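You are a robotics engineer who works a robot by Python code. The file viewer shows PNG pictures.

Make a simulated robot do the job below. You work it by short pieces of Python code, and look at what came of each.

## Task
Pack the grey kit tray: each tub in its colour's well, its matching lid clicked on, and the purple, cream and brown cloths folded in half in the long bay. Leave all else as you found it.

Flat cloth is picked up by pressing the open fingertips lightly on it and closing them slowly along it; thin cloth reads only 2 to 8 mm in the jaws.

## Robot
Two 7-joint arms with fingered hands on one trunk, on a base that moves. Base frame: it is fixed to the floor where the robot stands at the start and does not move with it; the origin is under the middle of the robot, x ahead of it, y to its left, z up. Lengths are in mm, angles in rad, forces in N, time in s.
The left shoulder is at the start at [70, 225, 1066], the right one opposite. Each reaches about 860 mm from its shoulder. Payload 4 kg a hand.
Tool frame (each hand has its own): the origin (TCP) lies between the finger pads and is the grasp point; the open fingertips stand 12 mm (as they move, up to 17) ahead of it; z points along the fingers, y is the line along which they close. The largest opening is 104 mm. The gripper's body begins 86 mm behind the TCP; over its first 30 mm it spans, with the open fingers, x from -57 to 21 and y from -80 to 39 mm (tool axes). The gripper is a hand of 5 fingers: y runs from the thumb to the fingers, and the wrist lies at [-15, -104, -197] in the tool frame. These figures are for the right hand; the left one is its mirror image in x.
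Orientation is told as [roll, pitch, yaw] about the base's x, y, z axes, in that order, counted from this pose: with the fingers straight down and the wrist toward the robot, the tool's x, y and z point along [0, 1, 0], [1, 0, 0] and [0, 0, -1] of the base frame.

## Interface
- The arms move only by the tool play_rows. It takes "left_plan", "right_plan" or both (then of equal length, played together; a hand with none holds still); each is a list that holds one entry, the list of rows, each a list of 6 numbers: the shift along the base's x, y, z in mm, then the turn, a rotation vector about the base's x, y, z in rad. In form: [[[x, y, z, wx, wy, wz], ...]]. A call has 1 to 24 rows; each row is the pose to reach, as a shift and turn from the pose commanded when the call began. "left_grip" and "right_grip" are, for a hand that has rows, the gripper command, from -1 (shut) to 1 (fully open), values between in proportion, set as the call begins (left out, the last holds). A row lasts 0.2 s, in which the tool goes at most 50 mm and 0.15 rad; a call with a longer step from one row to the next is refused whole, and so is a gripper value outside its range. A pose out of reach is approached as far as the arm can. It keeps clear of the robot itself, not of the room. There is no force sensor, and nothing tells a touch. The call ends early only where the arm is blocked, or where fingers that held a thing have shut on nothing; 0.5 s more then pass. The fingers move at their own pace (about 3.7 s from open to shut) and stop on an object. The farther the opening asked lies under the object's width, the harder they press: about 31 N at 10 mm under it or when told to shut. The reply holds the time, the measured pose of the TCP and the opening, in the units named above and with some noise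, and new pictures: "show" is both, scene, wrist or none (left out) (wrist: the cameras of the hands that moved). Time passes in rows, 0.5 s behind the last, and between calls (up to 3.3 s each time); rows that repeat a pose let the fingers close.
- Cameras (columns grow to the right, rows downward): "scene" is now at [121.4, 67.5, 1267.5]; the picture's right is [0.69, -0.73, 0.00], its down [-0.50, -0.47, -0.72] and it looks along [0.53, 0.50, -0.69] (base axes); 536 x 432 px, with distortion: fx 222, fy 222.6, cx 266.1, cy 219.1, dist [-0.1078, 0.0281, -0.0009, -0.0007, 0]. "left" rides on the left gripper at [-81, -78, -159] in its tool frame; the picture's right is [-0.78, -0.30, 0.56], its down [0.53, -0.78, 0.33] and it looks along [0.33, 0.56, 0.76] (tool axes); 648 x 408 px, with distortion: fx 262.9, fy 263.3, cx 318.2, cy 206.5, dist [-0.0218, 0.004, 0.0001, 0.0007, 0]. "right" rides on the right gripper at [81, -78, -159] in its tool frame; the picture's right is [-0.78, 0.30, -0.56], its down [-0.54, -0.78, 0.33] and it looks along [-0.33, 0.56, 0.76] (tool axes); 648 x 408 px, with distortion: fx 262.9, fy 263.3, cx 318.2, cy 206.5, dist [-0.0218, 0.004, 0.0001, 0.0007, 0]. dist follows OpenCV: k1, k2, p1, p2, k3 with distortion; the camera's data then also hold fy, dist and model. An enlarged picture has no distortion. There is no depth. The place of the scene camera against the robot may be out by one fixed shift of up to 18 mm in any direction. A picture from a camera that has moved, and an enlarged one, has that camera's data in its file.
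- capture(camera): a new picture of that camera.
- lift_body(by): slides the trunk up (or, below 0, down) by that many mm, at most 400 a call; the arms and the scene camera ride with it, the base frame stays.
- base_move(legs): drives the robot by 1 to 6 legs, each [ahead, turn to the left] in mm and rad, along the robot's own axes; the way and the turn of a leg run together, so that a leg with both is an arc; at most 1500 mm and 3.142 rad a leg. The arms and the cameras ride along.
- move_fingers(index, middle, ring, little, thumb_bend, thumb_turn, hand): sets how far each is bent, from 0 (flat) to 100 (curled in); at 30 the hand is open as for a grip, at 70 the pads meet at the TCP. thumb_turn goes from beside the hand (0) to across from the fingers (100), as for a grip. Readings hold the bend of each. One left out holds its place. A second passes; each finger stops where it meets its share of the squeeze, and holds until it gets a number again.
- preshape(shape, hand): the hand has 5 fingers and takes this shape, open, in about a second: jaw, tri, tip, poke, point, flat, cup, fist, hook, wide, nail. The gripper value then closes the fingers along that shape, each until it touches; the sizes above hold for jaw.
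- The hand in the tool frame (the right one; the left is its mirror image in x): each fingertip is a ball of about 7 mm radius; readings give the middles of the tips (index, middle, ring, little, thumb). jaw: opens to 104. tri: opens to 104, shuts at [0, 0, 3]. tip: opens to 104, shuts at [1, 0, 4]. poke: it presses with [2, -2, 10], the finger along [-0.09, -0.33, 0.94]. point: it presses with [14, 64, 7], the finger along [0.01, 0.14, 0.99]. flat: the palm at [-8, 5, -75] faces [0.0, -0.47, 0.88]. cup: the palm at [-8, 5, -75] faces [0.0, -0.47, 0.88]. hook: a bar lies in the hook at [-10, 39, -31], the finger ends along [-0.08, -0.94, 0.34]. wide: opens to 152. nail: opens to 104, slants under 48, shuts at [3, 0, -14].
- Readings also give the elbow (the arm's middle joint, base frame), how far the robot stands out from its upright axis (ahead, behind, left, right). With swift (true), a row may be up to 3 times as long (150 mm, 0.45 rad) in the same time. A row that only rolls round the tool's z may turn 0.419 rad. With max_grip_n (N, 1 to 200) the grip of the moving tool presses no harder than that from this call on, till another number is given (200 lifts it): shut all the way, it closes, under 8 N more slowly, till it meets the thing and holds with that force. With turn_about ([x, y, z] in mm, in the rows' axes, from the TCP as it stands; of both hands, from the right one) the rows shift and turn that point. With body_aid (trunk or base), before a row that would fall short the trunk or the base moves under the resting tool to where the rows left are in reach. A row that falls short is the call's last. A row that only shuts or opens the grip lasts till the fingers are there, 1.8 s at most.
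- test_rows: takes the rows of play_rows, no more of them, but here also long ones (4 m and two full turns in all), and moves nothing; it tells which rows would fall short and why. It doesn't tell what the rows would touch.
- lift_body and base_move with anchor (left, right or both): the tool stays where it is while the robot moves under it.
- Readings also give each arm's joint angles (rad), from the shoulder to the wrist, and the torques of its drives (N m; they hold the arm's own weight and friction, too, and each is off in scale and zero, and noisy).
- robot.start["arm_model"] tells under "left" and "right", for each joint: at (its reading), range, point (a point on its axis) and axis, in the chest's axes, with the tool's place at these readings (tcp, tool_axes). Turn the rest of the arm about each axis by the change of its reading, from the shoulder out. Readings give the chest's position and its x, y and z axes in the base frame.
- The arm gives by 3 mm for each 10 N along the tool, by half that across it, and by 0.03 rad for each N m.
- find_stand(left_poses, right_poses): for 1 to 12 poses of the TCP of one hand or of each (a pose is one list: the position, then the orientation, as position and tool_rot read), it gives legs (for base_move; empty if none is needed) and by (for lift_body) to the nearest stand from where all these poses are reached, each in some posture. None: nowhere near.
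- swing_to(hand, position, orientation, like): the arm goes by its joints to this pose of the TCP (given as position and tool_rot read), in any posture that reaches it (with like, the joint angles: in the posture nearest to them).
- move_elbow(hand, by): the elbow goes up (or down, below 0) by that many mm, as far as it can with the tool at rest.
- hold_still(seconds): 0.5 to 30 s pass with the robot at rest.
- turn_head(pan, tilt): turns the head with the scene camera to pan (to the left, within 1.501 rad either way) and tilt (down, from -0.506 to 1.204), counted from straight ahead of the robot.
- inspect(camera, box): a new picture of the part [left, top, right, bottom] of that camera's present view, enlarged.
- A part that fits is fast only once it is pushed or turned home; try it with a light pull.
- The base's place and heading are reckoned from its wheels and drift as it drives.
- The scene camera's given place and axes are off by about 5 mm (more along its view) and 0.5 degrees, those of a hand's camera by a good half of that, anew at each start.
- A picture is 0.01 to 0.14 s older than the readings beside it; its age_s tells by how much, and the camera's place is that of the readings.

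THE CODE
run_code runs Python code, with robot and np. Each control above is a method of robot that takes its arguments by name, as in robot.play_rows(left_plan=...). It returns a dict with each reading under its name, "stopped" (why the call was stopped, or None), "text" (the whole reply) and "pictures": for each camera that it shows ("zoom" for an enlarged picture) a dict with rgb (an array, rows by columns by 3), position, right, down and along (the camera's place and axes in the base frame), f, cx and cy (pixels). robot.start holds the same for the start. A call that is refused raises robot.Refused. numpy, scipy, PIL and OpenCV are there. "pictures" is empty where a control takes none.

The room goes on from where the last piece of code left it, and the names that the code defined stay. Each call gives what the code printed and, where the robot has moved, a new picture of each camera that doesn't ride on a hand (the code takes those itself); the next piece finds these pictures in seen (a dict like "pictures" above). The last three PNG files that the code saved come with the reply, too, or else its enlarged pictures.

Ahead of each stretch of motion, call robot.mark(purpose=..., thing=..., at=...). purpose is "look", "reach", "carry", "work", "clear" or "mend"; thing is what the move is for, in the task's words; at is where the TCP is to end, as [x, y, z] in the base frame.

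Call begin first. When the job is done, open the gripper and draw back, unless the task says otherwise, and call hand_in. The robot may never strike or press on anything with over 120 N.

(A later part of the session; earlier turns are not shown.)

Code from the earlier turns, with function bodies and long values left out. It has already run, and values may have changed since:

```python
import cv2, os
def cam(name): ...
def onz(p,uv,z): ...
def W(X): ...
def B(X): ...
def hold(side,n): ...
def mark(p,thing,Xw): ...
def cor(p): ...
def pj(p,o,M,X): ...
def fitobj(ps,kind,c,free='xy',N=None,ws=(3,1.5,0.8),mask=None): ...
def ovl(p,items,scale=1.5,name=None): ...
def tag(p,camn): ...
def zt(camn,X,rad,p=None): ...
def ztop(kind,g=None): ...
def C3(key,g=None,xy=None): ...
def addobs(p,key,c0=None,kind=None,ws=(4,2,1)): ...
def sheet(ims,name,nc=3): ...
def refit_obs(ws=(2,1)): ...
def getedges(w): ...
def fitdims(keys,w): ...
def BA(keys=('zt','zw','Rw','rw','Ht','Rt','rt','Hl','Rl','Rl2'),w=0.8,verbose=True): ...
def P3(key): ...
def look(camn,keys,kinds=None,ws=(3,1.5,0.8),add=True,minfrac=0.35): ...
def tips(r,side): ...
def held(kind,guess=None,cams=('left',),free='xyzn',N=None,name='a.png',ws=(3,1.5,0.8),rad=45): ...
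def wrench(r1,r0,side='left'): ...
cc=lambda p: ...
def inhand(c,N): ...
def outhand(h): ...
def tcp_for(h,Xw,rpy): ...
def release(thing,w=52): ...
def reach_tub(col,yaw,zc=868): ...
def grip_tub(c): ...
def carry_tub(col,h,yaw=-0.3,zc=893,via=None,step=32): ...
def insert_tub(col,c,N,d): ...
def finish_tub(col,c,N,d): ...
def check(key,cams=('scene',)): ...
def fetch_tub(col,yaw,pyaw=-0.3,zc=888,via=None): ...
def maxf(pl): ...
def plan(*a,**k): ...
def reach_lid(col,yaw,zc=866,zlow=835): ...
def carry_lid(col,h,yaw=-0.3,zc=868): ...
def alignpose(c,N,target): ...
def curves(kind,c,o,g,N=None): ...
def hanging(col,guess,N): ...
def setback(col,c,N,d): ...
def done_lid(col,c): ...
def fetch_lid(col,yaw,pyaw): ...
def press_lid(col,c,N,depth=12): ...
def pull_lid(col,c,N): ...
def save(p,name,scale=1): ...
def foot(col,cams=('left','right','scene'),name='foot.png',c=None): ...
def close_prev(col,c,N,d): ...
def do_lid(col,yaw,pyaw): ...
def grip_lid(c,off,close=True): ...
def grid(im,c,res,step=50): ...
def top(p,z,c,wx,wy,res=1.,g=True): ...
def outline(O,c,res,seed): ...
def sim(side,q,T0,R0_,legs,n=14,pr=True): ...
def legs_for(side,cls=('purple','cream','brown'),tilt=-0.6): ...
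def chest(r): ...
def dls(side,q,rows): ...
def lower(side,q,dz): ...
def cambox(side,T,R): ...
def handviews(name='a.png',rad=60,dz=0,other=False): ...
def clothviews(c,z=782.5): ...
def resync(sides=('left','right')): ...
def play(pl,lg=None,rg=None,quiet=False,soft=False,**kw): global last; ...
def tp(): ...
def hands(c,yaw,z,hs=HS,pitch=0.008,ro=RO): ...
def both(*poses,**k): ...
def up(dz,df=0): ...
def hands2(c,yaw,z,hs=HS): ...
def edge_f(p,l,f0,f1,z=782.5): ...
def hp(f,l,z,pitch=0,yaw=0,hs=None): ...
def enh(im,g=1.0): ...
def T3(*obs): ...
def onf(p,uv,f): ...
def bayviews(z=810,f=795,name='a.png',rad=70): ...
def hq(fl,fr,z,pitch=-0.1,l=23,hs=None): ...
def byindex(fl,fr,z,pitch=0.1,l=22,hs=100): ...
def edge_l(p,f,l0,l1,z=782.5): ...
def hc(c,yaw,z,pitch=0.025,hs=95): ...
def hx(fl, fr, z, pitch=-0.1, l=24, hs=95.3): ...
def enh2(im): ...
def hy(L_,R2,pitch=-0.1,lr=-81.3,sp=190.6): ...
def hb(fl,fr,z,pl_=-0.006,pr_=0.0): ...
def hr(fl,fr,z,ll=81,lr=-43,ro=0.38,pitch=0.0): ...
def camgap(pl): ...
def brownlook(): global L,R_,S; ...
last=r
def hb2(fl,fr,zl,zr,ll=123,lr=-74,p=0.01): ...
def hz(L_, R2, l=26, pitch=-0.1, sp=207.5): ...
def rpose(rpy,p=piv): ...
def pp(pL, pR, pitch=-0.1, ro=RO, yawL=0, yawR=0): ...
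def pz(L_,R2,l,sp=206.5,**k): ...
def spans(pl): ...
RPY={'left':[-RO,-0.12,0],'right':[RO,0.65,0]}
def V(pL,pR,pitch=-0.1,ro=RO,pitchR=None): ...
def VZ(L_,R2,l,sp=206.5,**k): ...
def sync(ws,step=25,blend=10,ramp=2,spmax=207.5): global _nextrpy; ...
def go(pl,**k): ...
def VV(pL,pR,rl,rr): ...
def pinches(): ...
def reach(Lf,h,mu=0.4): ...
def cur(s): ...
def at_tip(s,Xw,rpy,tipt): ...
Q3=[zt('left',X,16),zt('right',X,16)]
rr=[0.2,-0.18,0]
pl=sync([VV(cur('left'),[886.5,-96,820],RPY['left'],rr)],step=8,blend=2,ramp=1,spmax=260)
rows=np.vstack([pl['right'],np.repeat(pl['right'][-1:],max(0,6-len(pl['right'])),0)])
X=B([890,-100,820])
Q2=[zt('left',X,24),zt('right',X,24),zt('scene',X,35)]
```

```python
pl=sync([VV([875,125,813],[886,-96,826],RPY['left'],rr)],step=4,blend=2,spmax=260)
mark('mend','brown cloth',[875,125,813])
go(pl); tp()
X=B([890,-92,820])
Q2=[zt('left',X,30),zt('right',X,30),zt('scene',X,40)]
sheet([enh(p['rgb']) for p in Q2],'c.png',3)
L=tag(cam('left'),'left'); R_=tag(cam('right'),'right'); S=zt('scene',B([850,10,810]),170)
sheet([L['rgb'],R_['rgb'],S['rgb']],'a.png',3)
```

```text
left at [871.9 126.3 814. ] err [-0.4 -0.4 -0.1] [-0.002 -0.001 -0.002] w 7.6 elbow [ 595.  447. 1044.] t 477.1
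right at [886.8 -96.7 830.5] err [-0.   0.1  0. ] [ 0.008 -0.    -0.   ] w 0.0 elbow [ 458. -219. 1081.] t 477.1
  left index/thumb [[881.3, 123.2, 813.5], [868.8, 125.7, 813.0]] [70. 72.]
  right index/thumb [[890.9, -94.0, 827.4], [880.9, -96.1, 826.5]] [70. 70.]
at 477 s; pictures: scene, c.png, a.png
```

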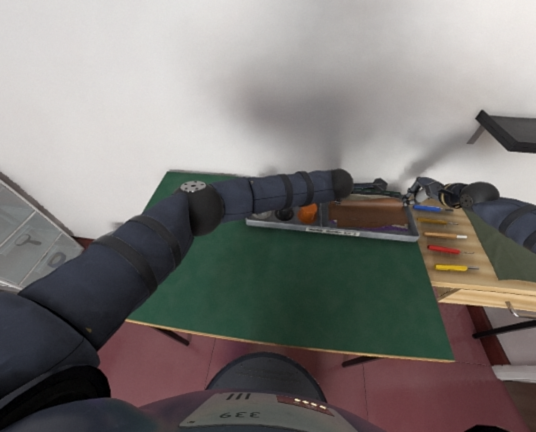

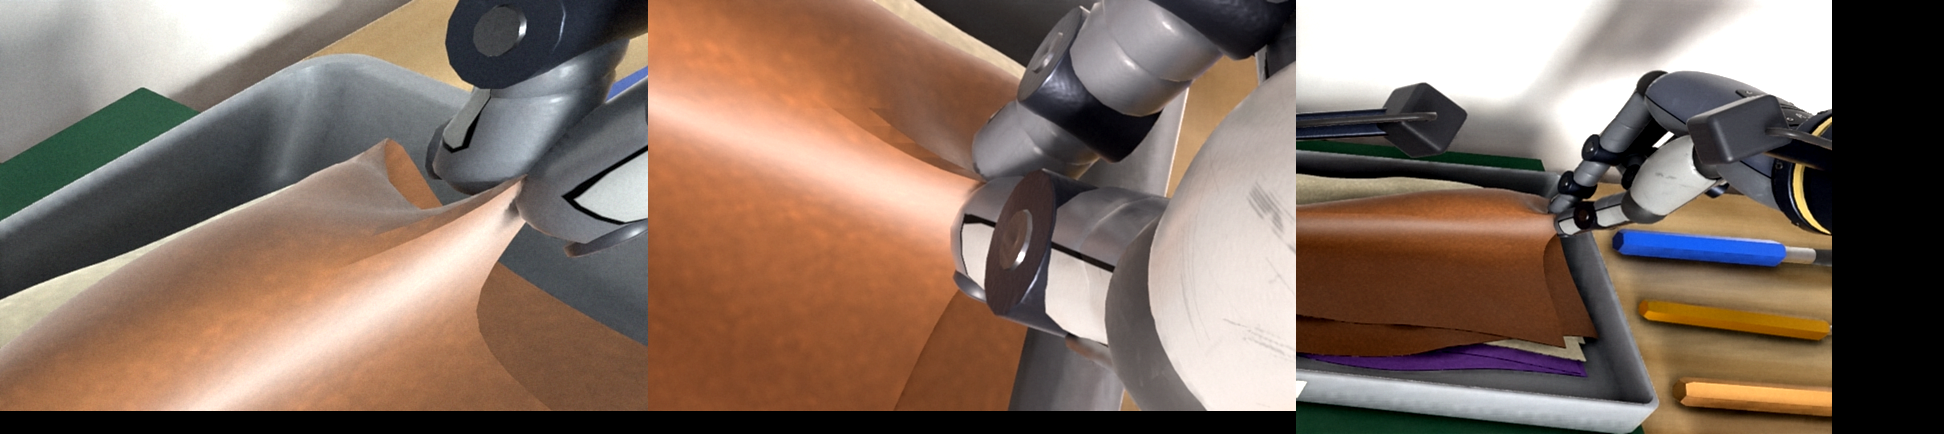

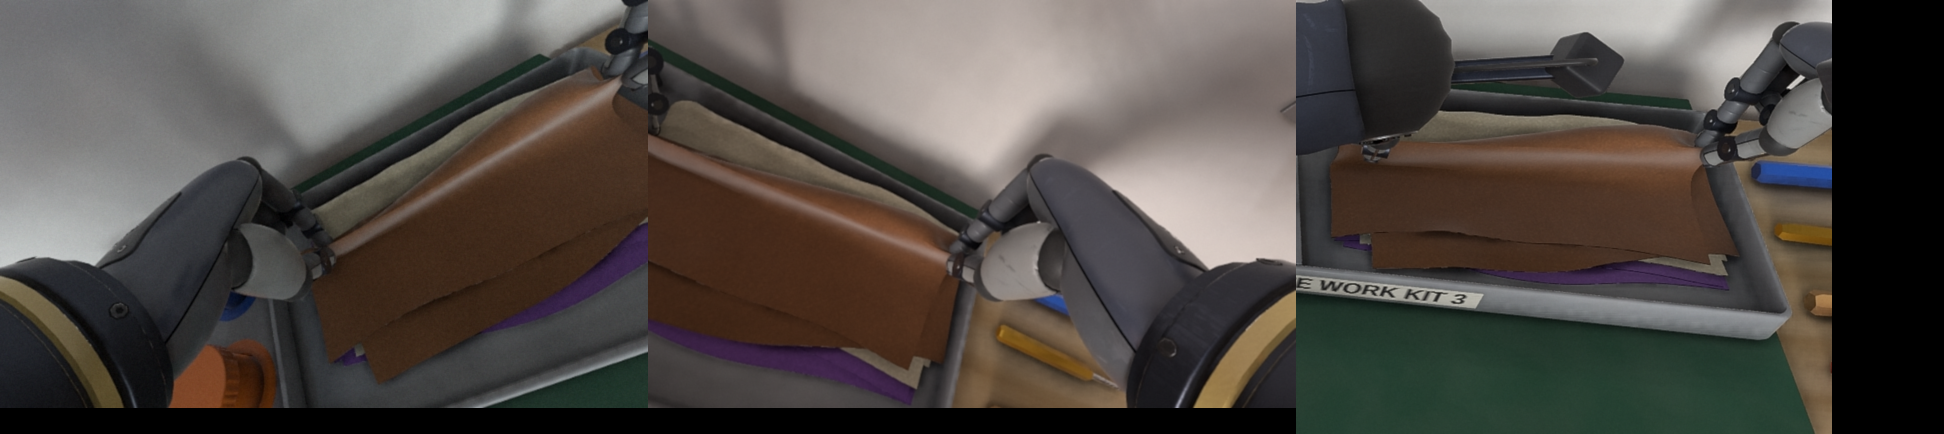

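```python
def VB(L_,R2,l,sp=217.5): return VZ(L_,R2,l,sp=sp,pitch=-0.1,pitchR=-0.15)
ws=[VB((850,850),(862,858),14),VB((815,900),(825,903),14),VB((794,949),(796,936),14)]
pl=sync(ws,step=20,blend=8,spmax=221)
print(len(pl['left']),camgap(pl),spans(pl))
t=robot.test_rows(left_plan=[pl['left'].tolist()],right_plan=[pl['right'].tolist()]); print(t['text'][:160])
if t['text'].startswith('every row'):
    mark('mend','brown cloth',[795,14,942])
    go(pl); tp(); print(last['right_joint angles'])
    L=tag(cam('left'),'left'); R_=tag(cam('right'),'right'); S=zt('scene',B([795,20,860]),170)
    sheet([L['rgb'],R_['rgb'],S['rgb']],'b.png',3)
    Q=[zt('scene',B([790,115,820]),70),zt('left',B([790,115,820]),70),zt('scene',B([795,-70,820]),70),zt('right',B([795,-65,820]),70)]
    sheet([enh(p['rgb']) for p in Q],'a.png',2)
```

```text
10 [60. 59. 57. 56. 56. 57. 57. 56. 56. 56.] [221. 220. 218. 217. 217. 217. 217. 217. 217. 217.]
every row is in reach
left fingertips at the last pose, as now bent (base frame): [[700.0, 407.0, 950.0], [676.0, 422.0, 1006.0], [667.0, 438.0, 1008.0], [661.0
left at [791.  124.1 950. ] err [-0.3 -0.2 -0.1] [-0.002 -0.003 -0.002] w 7.6 elbow [ 614.  484. 1103.] t 479.7
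right at [797.  -95.3 940.9] err [-0.   0.1  0.5] [ 0.004 -0.005  0.001] w 0.0 elbow [ 374. -261. 1131.] t 479.7
  left index/thumb [[800.4, 121.0, 949.5], [787.9, 123.5, 949.0]] [70. 72.]
  right index/thumb [[800.9, -92.6, 937.6], [790.9, -94.7, 937.1]] [69. 70.]
[1.26, 1.379, -1.337, 1.806, -1.878, 0.717, -2.545]
at 481 s; pictures: scene, b.png, a.png
```

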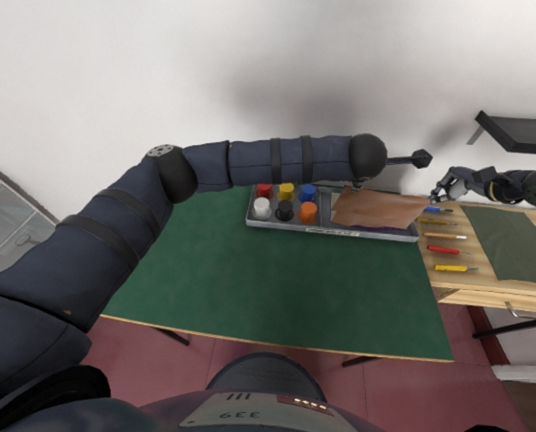

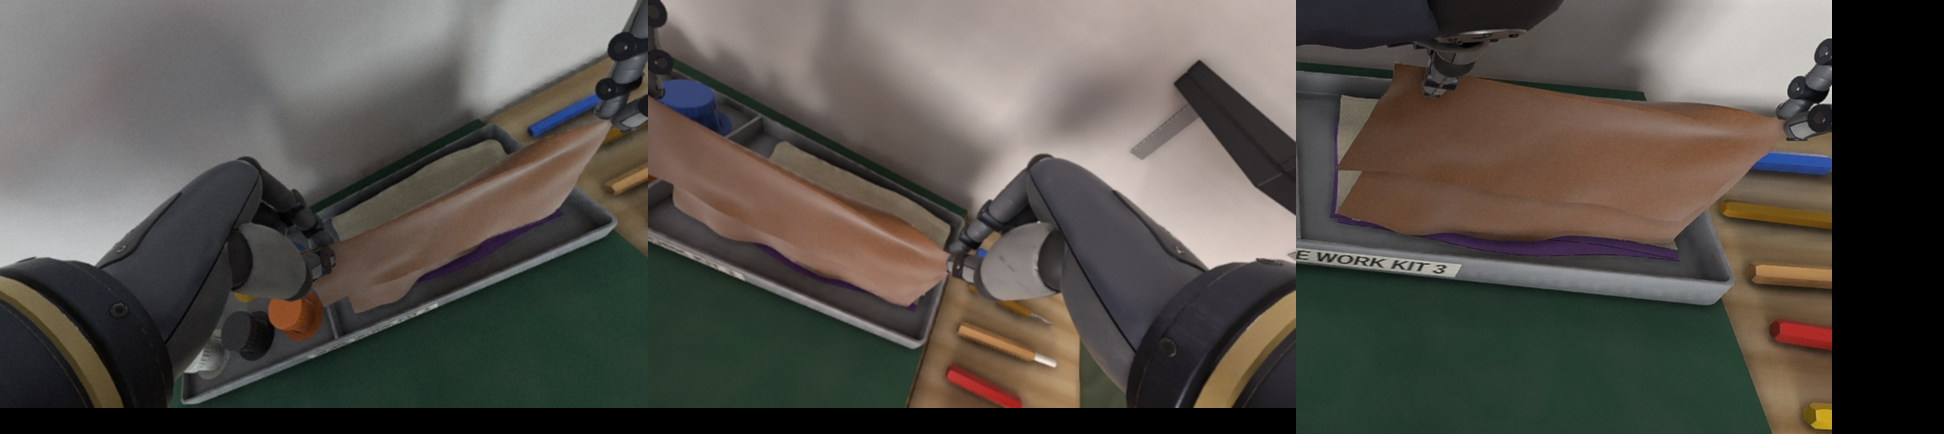

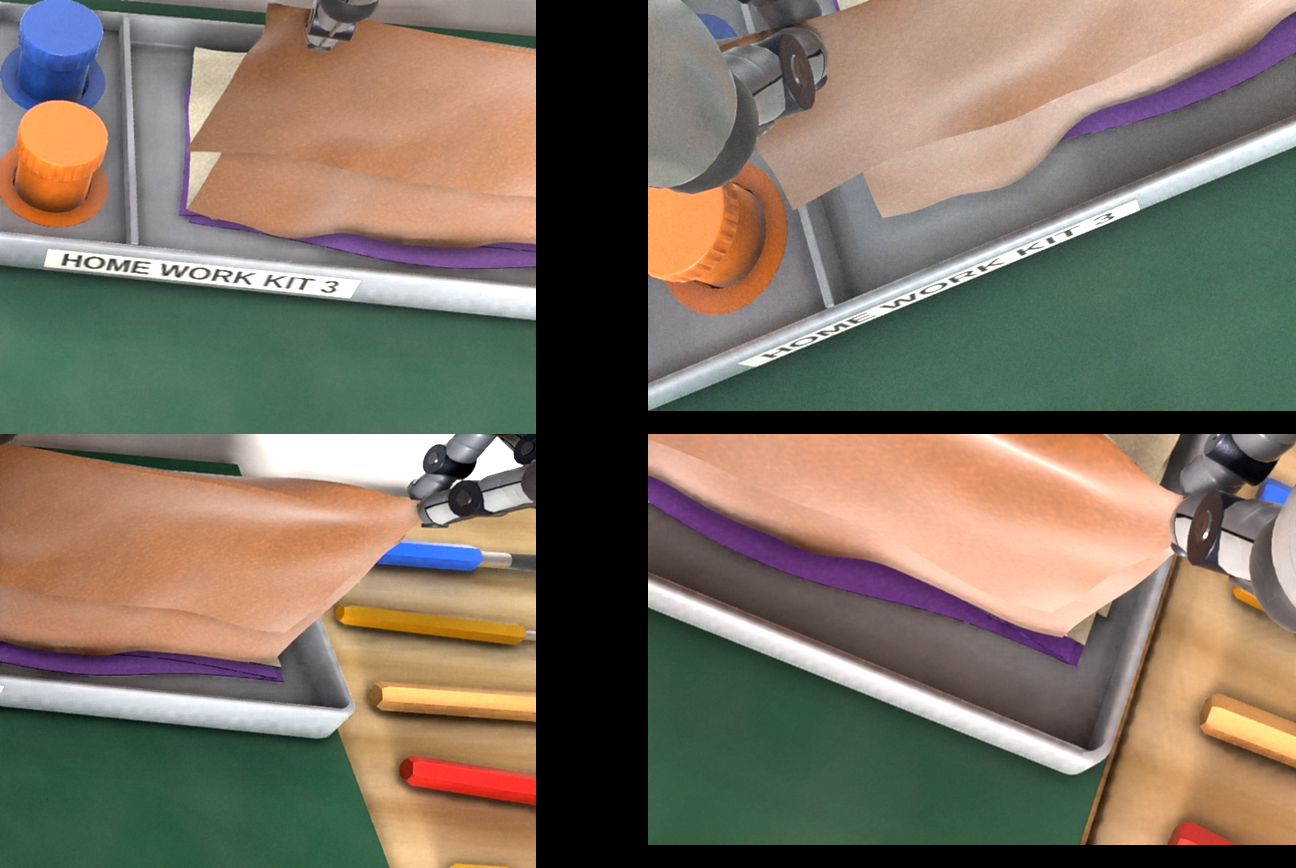

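```python
pL,pR=pinches()
for nm,o,p in (('L near',((Q[0],(189,151)),(Q[1],(794-648,209))),pL),('L far',((Q[0],(187,209)),(Q[1],(882-648,217))),pL),
             ('R near',((Q[2],(280,632-434)),(Q[3],(1052-648,611-434))),pR),('R far',((Q[2],(275,658-434)),(Q[3],(1064-648,636-434))),pR)):
    X,res=T3(*o); print(nm,X,res,(X-p).round(1),np.linalg.norm(X-p).round(1))
print([W(onz(cor(Q[0]),uv,802)).round().tolist() for uv in [(230,225),(275,237),(340,233),(400,241),(460,248),(520,243)]])
print([W(onz(cor(Q[2]),(uv[0],uv[1]-434),800)).round().tolist() for uv in [(10,643),(70,655),(130,652),(200,652),(250,656)]])
```

```text
L near [786.7 162.1 862.7] [0.2, 0.2] [ -7.   39.7 -86.2] 95.1
L far [791.8 149.  808.6] [2.1, 2.1] [  -1.9   26.6 -140.3] 142.8
R near [800.6 -81.9 827. ] [0.4, 0.4] [   4.6   12.6 -109.5] 110.3
R far [803.8 -93.1 800.9] [0.2, 0.2] [   7.8    1.4 -135.6] 135.8
[[791.0, 126.0, 802.0], [786.0, 103.0, 802.0], [793.0, 69.0, 802.0], [792.0, 38.0, 802.0], [791.0, 7.0, 802.0], [799.0, -25.0, 802.0]]
[[796.0, 54.0, 800.0], [792.0, 21.0, 800.0], [798.0, -13.0, 800.0], [804.0, -53.0, 800.0], [804.0, -80.0, 800.0]]
at 481 s; pictures: none, as the robot has not moved
```

```python
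ws=[VB((794,940),(789,931),14.5),VB((807,926),(802,920),14.5),VB((826,906),(817,905.5),14.5),VB((812,898),(803,905.5),14.5),VB((796,885),(790,905.5),14.5)]
pl=sync(ws,step=13,blend=4,spmax=218)
print(len(pl['left']),camgap(pl),spans(pl))
t=robot.test_rows(left_plan=[pl['left'].tolist()],right_plan=[pl['right'].tolist()]); print(t['text'][:60])
if t['text'].startswith('every row'):
    mark('work','brown cloth',[793,14,895])
    go(pl); tp()
    L=tag(cam('left'),'left'); R_=tag(cam('right'),'right'); S=zt('scene',B([800,20,830]),170)
    sheet([L['rgb'],R_['rgb'],S['rgb']],'b.png',3)
    Q=[zt('scene',B([795,115,805]),60),zt('left',B([795,115,805]),60),zt('scene',B([795,-70,805]),60),zt('right',B([795,-65,805]),60)]
    sheet([enh(p['rgb']) for p in Q],'a.png',2)
```

```text
9 [56. 57. 57. 57. 57. 57. 56. 56. 56.] [217. 217. 217. 217. 217. 217. 217. 217. 218.]
every row is in reach
left fingertips at the last pose, as n
left at [793.6 124.8 886. ] err [ 0.3  0.4 -0.1] [-0.002 -0.001  0.   ] w 7.6 elbow [ 608.  483. 1071.] t 483.6
right at [790.8 -94.8 910.2] err [-0.2 -0.3  0.3] [ 0.002 -0.005  0.001] w 0.0 elbow [ 372. -261. 1126.] t 483.6
  left index/thumb [[803.0, 121.7, 885.5], [790.4, 124.2, 885.0]] [70. 72.]
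  right index/thumb [[794.8, -92.1, 906.9], [784.8, -94.2, 906.4]] [69. 70.]
at 484 s; pictures: scene, b.png, a.png
```

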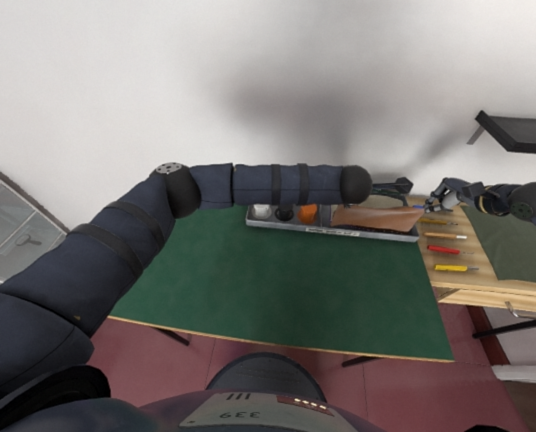

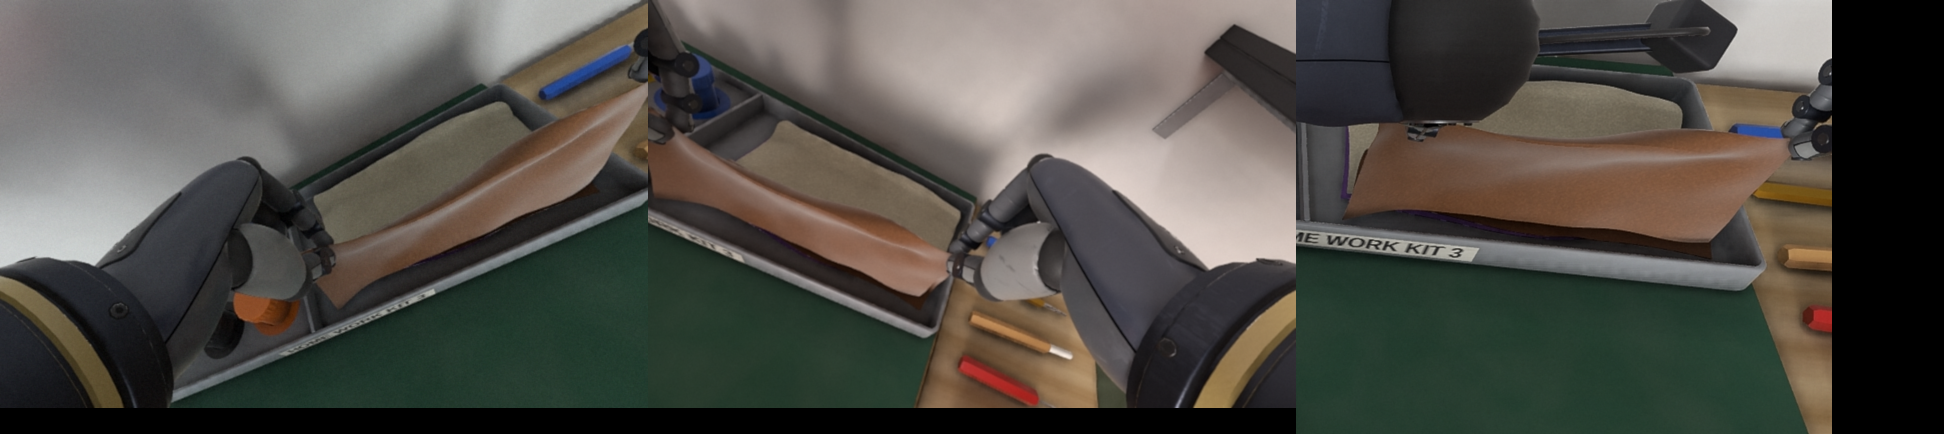

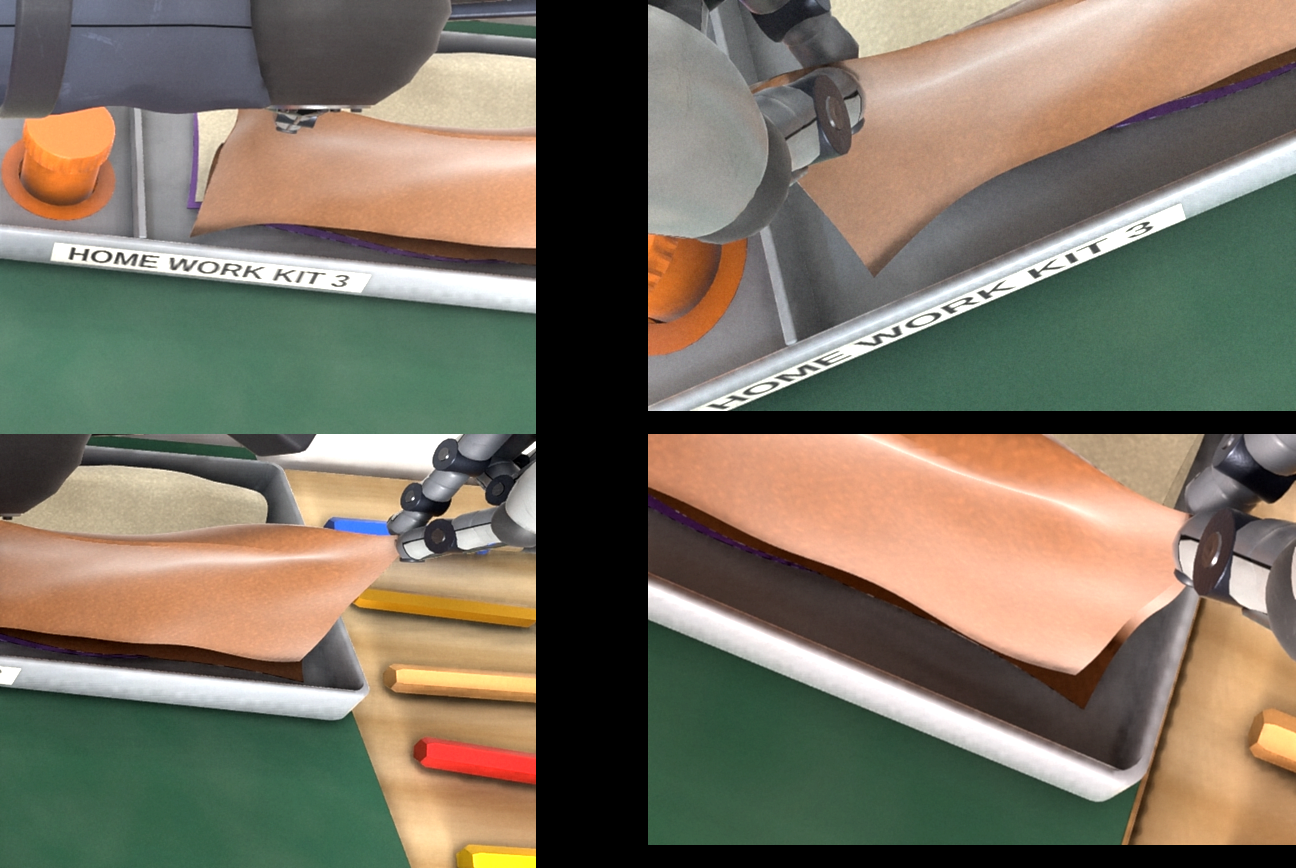

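```python
pL,pR=pinches()
for nm,o,p in (('L near',((Q[0],(191,235)),(Q[1],(875-648,276))),pL),
             ('R near',((Q[2],(301,661-434)),(Q[3],(1079-648,673-434))),pR),('R far',((Q[2],(302,681-434)),(Q[3],(1085-648,709-434))),pR)):
    X,res=T3(*o); print(nm,X,res,(X-p).round(1),np.linalg.norm(X-p).round(1))
Q3=[zt('scene',B([805,125,795]),35),zt('right',B([800,110,795]),45)]
sheet([cv2.resize(enh(p['rgb']),None,fx=1.5,fy=1.5,interpolation=cv2.INTER_CUBIC) for p in Q3],'c.png',2)
sheet([enh(top(p,787,(820,25),320,140,0.5)) for p in (L,R_,S)],'b.png',3)
```

```text
L near [779.9 150.4 797.8] [0.4, 0.4] [-16.4  27.3 -87.1] 92.7
R near [791.3 -96.1 799.5] [0.4, 0.4] [   1.4   -2.1 -106.3] 106.3
R far [ 788.3 -104.2  784.2] [0.4, 0.4] [  -1.6  -10.2 -121.6] 122.0
at 484 s; pictures: c.png, b.png
```

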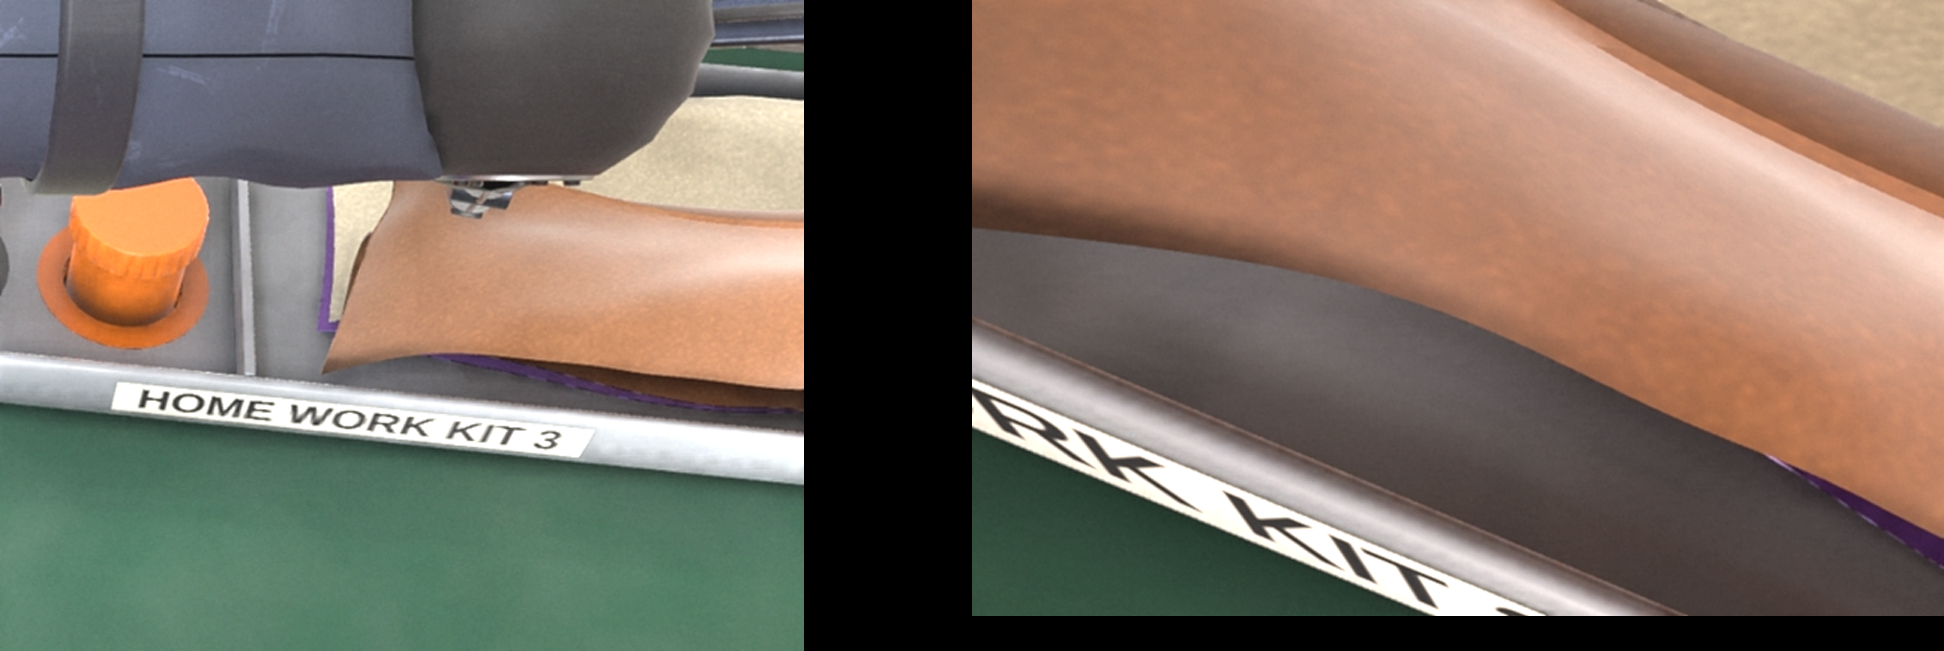

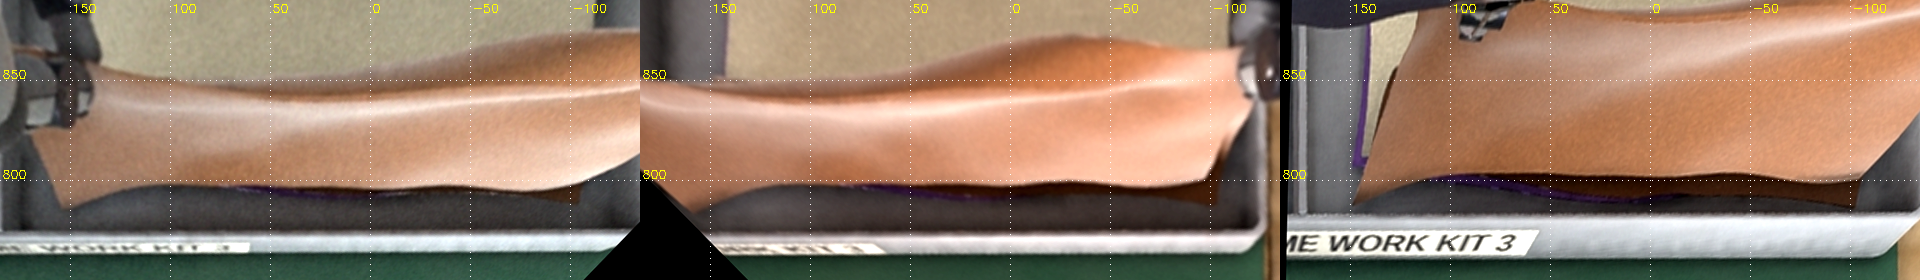

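```python
ws=[VB((798,882),(791,896),14.5),VB((806,876),(802,888),14.5),VB((820,868),(820,879),14.5),VB((833,858),(835,868),14.5),VB((845,849),(848,857),14),VB((856,839),(860,846),13.5),VB((865,829),(870,835),13)]
pl=sync(ws,step=13,blend=4,spmax=218)
print(len(pl['left']),camgap(pl),spans(pl))
t=robot.test_rows(left_plan=[pl['left'].tolist()],right_plan=[pl['right'].tolist()]); print(t['text'][:60])
if t['text'].startswith('every row'):
    mark('work','brown cloth',[868,13,832])
    go(pl); tp()
    L=tag(cam('left'),'left'); R_=tag(cam('right'),'right'); S=zt('scene',B([830,20,810]),170)
    Q=[zt('scene',B([830,120,800]),65),zt('left',B([830,120,800]),65),zt('scene',B([825,-75,800]),65),zt('right',B([825,-75,800]),65)]
    sheet([enh(p['rgb']) for p in Q],'a.png',2)
    sheet([enh(top(p,789,(850,25),320,220,0.5)) for p in (L,R_,S)],'b.png',3)
```

```text
11 [56. 56. 56. 57. 57. 57. 57. 57. 57. 57. 57.] [217. 217. 217. 217. 217. 217. 217. 217. 217. 217. 217.]
every row is in reach
left fingertips at the last pose, as n
left at [862.3 123.6 830.1] err [-0.   0.3 -0. ] [-0.001 -0.001 -0.002] w 7.6 elbow [ 599.  451. 1054.] t 486.6
right at [871.3 -97.1 839.2] err [ 0.3 -0.6 -0.2] [ 0.002 -0.003  0.001] w 0.0 elbow [ 447. -226. 1089.] t 486.6
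  left index/thumb [[871.6, 120.6, 829.6], [859.1, 123.1, 829.1]] [70. 72.]
  right index/thumb [[875.3, -94.3, 835.9], [865.3, -96.5, 835.4]] [69. 70.]
at 487 s; pictures: scene, a.png, b.png
```

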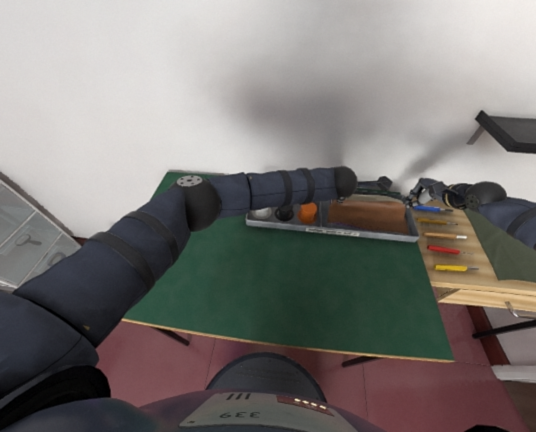

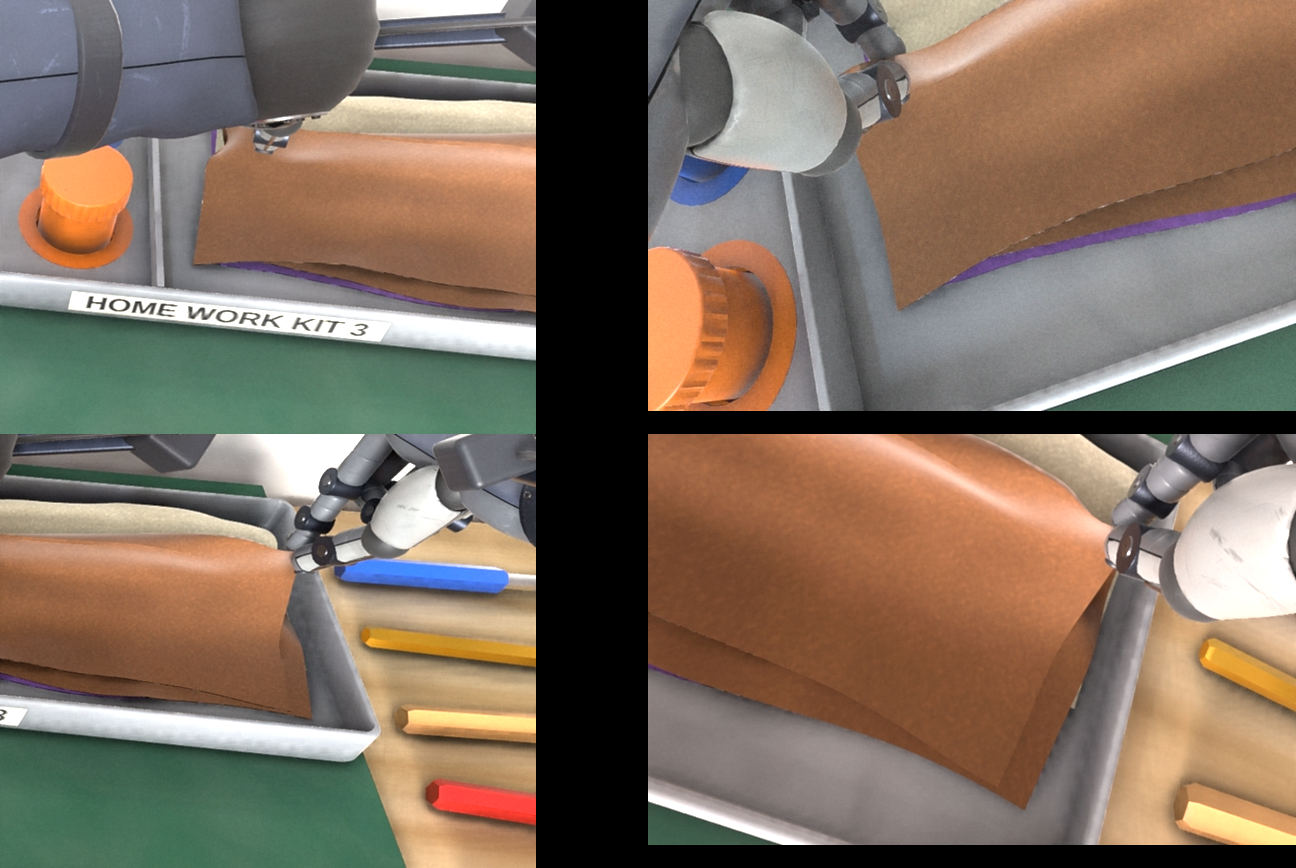

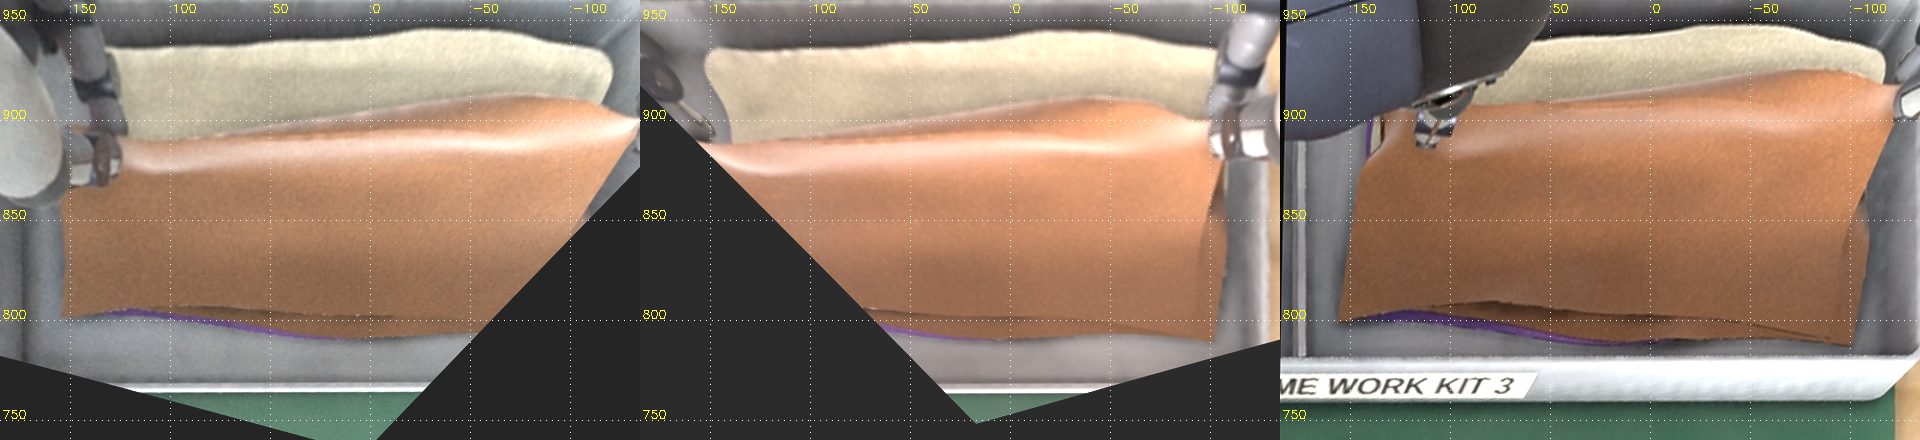

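```python
ws=[VB((874,820),(876,826),12,sp=217),VB((880,812),(880,816),10,sp=217)]
pl=sync(ws,step=8,blend=3,spmax=218)
print(len(pl['left']),camgap(pl),spans(pl))
mark('work','brown cloth',[880,10,814])
go(pl); tp()
L=tag(cam('left'),'left'); R_=tag(cam('right'),'right'); S=zt('scene',B([840,20,810]),170)
Q=[zt('scene',B([840,120,800]),65),zt('left',B([840,120,800]),65),zt('scene',B([835,-75,800]),65),zt('right',B([835,-75,800]),65)]
sheet([enh(p['rgb']) for p in Q],'a.png',2)
sheet([enh(top(p,789,(850,25),320,220,0.5)) for p in (L,R_,S)],'b.png',3)
```

```text
5 [57. 56. 56. 56. 56.] [217. 217. 217. 217. 217.]
left at [877.2 120.2 812.9] err [-0.   0.  -0.2] [-0.001 -0.001 -0.002] w 7.6 elbow [ 593.  434. 1047.] t 488.0
right at [880.9 -99.2 820.6] err [-0.1  0.1  0.2] [ 0.004 -0.003  0.001] w 0.0 elbow [ 458. -219. 1080.] t 488.0
  left index/thumb [[886.6, 117.1, 812.4], [874.1, 119.6, 811.9]] [70. 72.]
  right index/thumb [[884.9, -96.5, 817.3], [874.8, -98.7, 816.8]] [69. 70.]
at 488 s; pictures: scene, a.png, b.png
```

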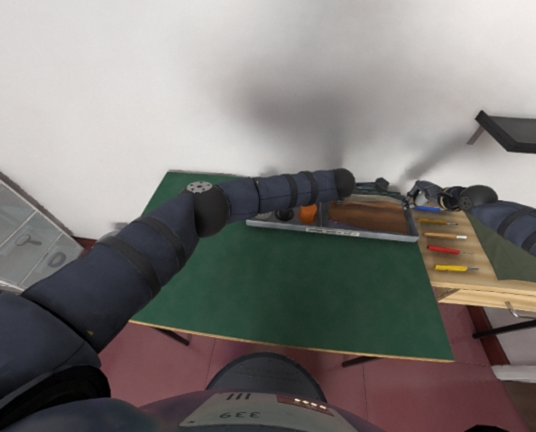

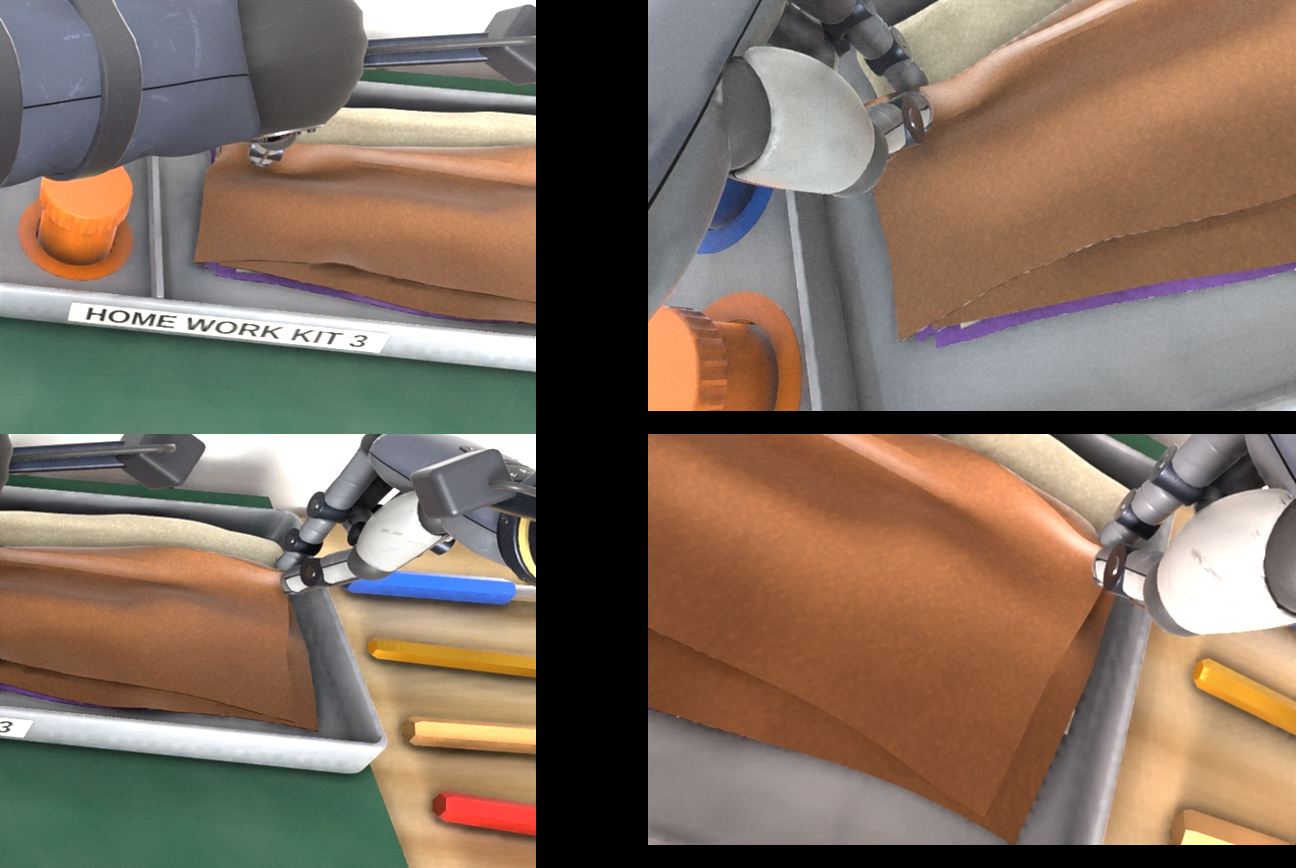

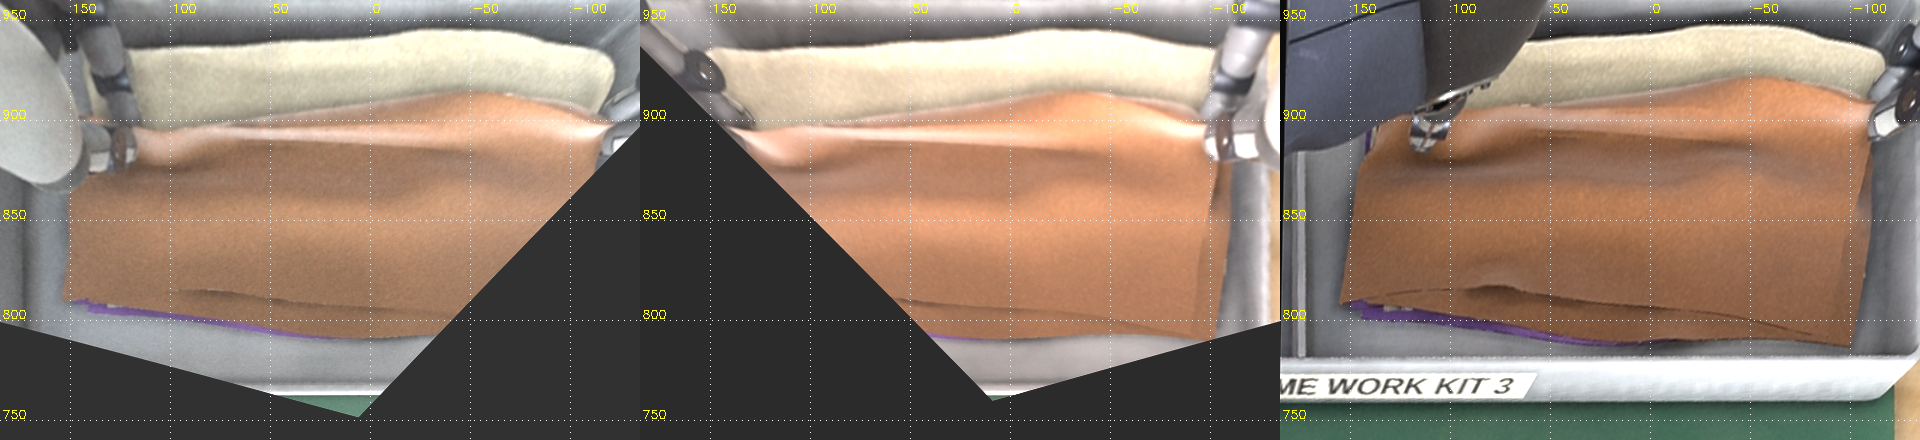

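```python
Q3=[zt('scene',B([855,-100,797]),32),zt('right',B([850,-100,797]),35),zt('scene',B([860,145,797]),32),zt('left',B([855,140,797]),40)]
sheet([enh(p['rgb']) for p in Q3],'c.png',2)
sheet([enh(p['rgb']) for p in (L,R_,S)],'a.png',3)
```

```text
at 488 s; pictures: c.png, a.png
```

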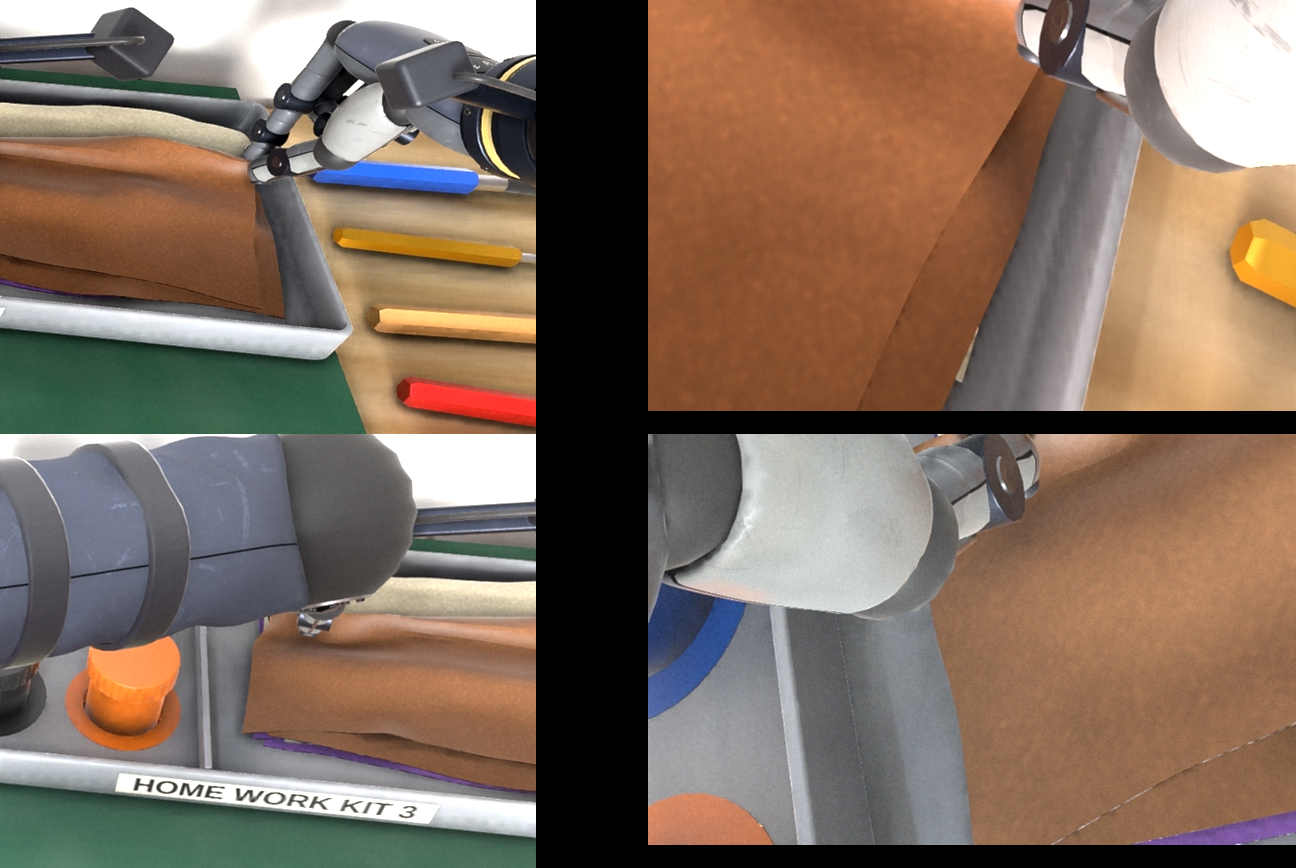

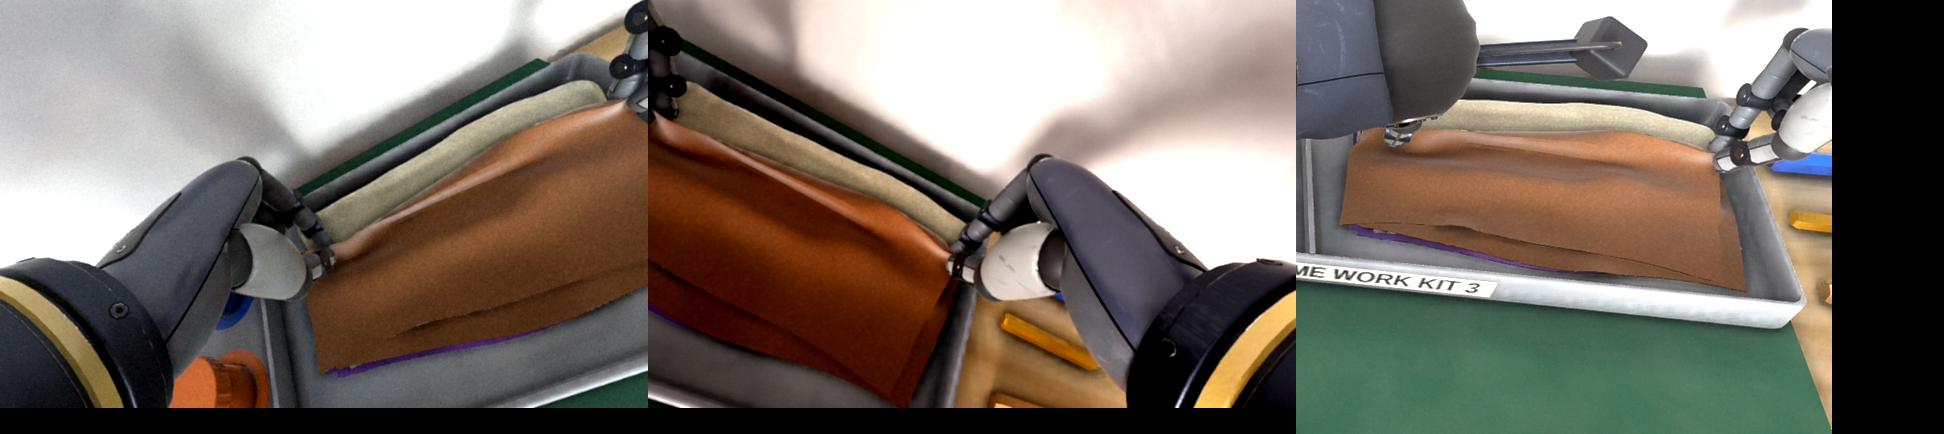

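```python
ws=[VB((869,845),(866,850),12),VB((861,880),(846,885),14),VB((857,902),(833,906),15)]
pl=sync(ws,step=16,blend=6,spmax=218)
print(len(pl['left']),camgap(pl),spans(pl))
mark('mend','brown cloth',[845,15,904])
go(pl); tp()
L=tag(cam('left'),'left'); R_=tag(cam('right'),'right'); S=zt('scene',B([820,20,830]),170)
Q=[zt('scene',B([825,120,810]),65),zt('left',B([825,120,810]),65),zt('scene',B([815,-75,810]),65),zt('right',B([815,-75,810]),65)]
sheet([enh(p['rgb']) for p in Q],'a.png',2)
sheet([enh(top(p,789,(850,25),320,220,0.5)) for p in (L,R_,S)],'b.png',3)
```

```text
9 [56. 56. 57. 57. 56. 56. 56. 56. 55.] [217. 217. 217. 217. 217. 217. 217. 217. 218.]
left at [854.4 124.4 902.9] err [ 0.1 -0.3 -0.2] [-0.002 -0.001 -0.002] w 7.6 elbow [ 609.  464. 1086.] t 490.2
right at [833.4 -93.8 911.1] err [-0.6  0.1  0.7] [ 0.002 -0.005  0.001] w 0.0 elbow [ 408. -248. 1116.] t 490.2
  left index/thumb [[863.8, 121.3, 902.4], [851.3, 123.8, 901.9]] [70. 72.]
  right index/thumb [[837.3, -91.1, 907.8], [827.3, -93.2, 907.3]] [69. 70.]
at 490 s; pictures: scene, a.png, b.png
```

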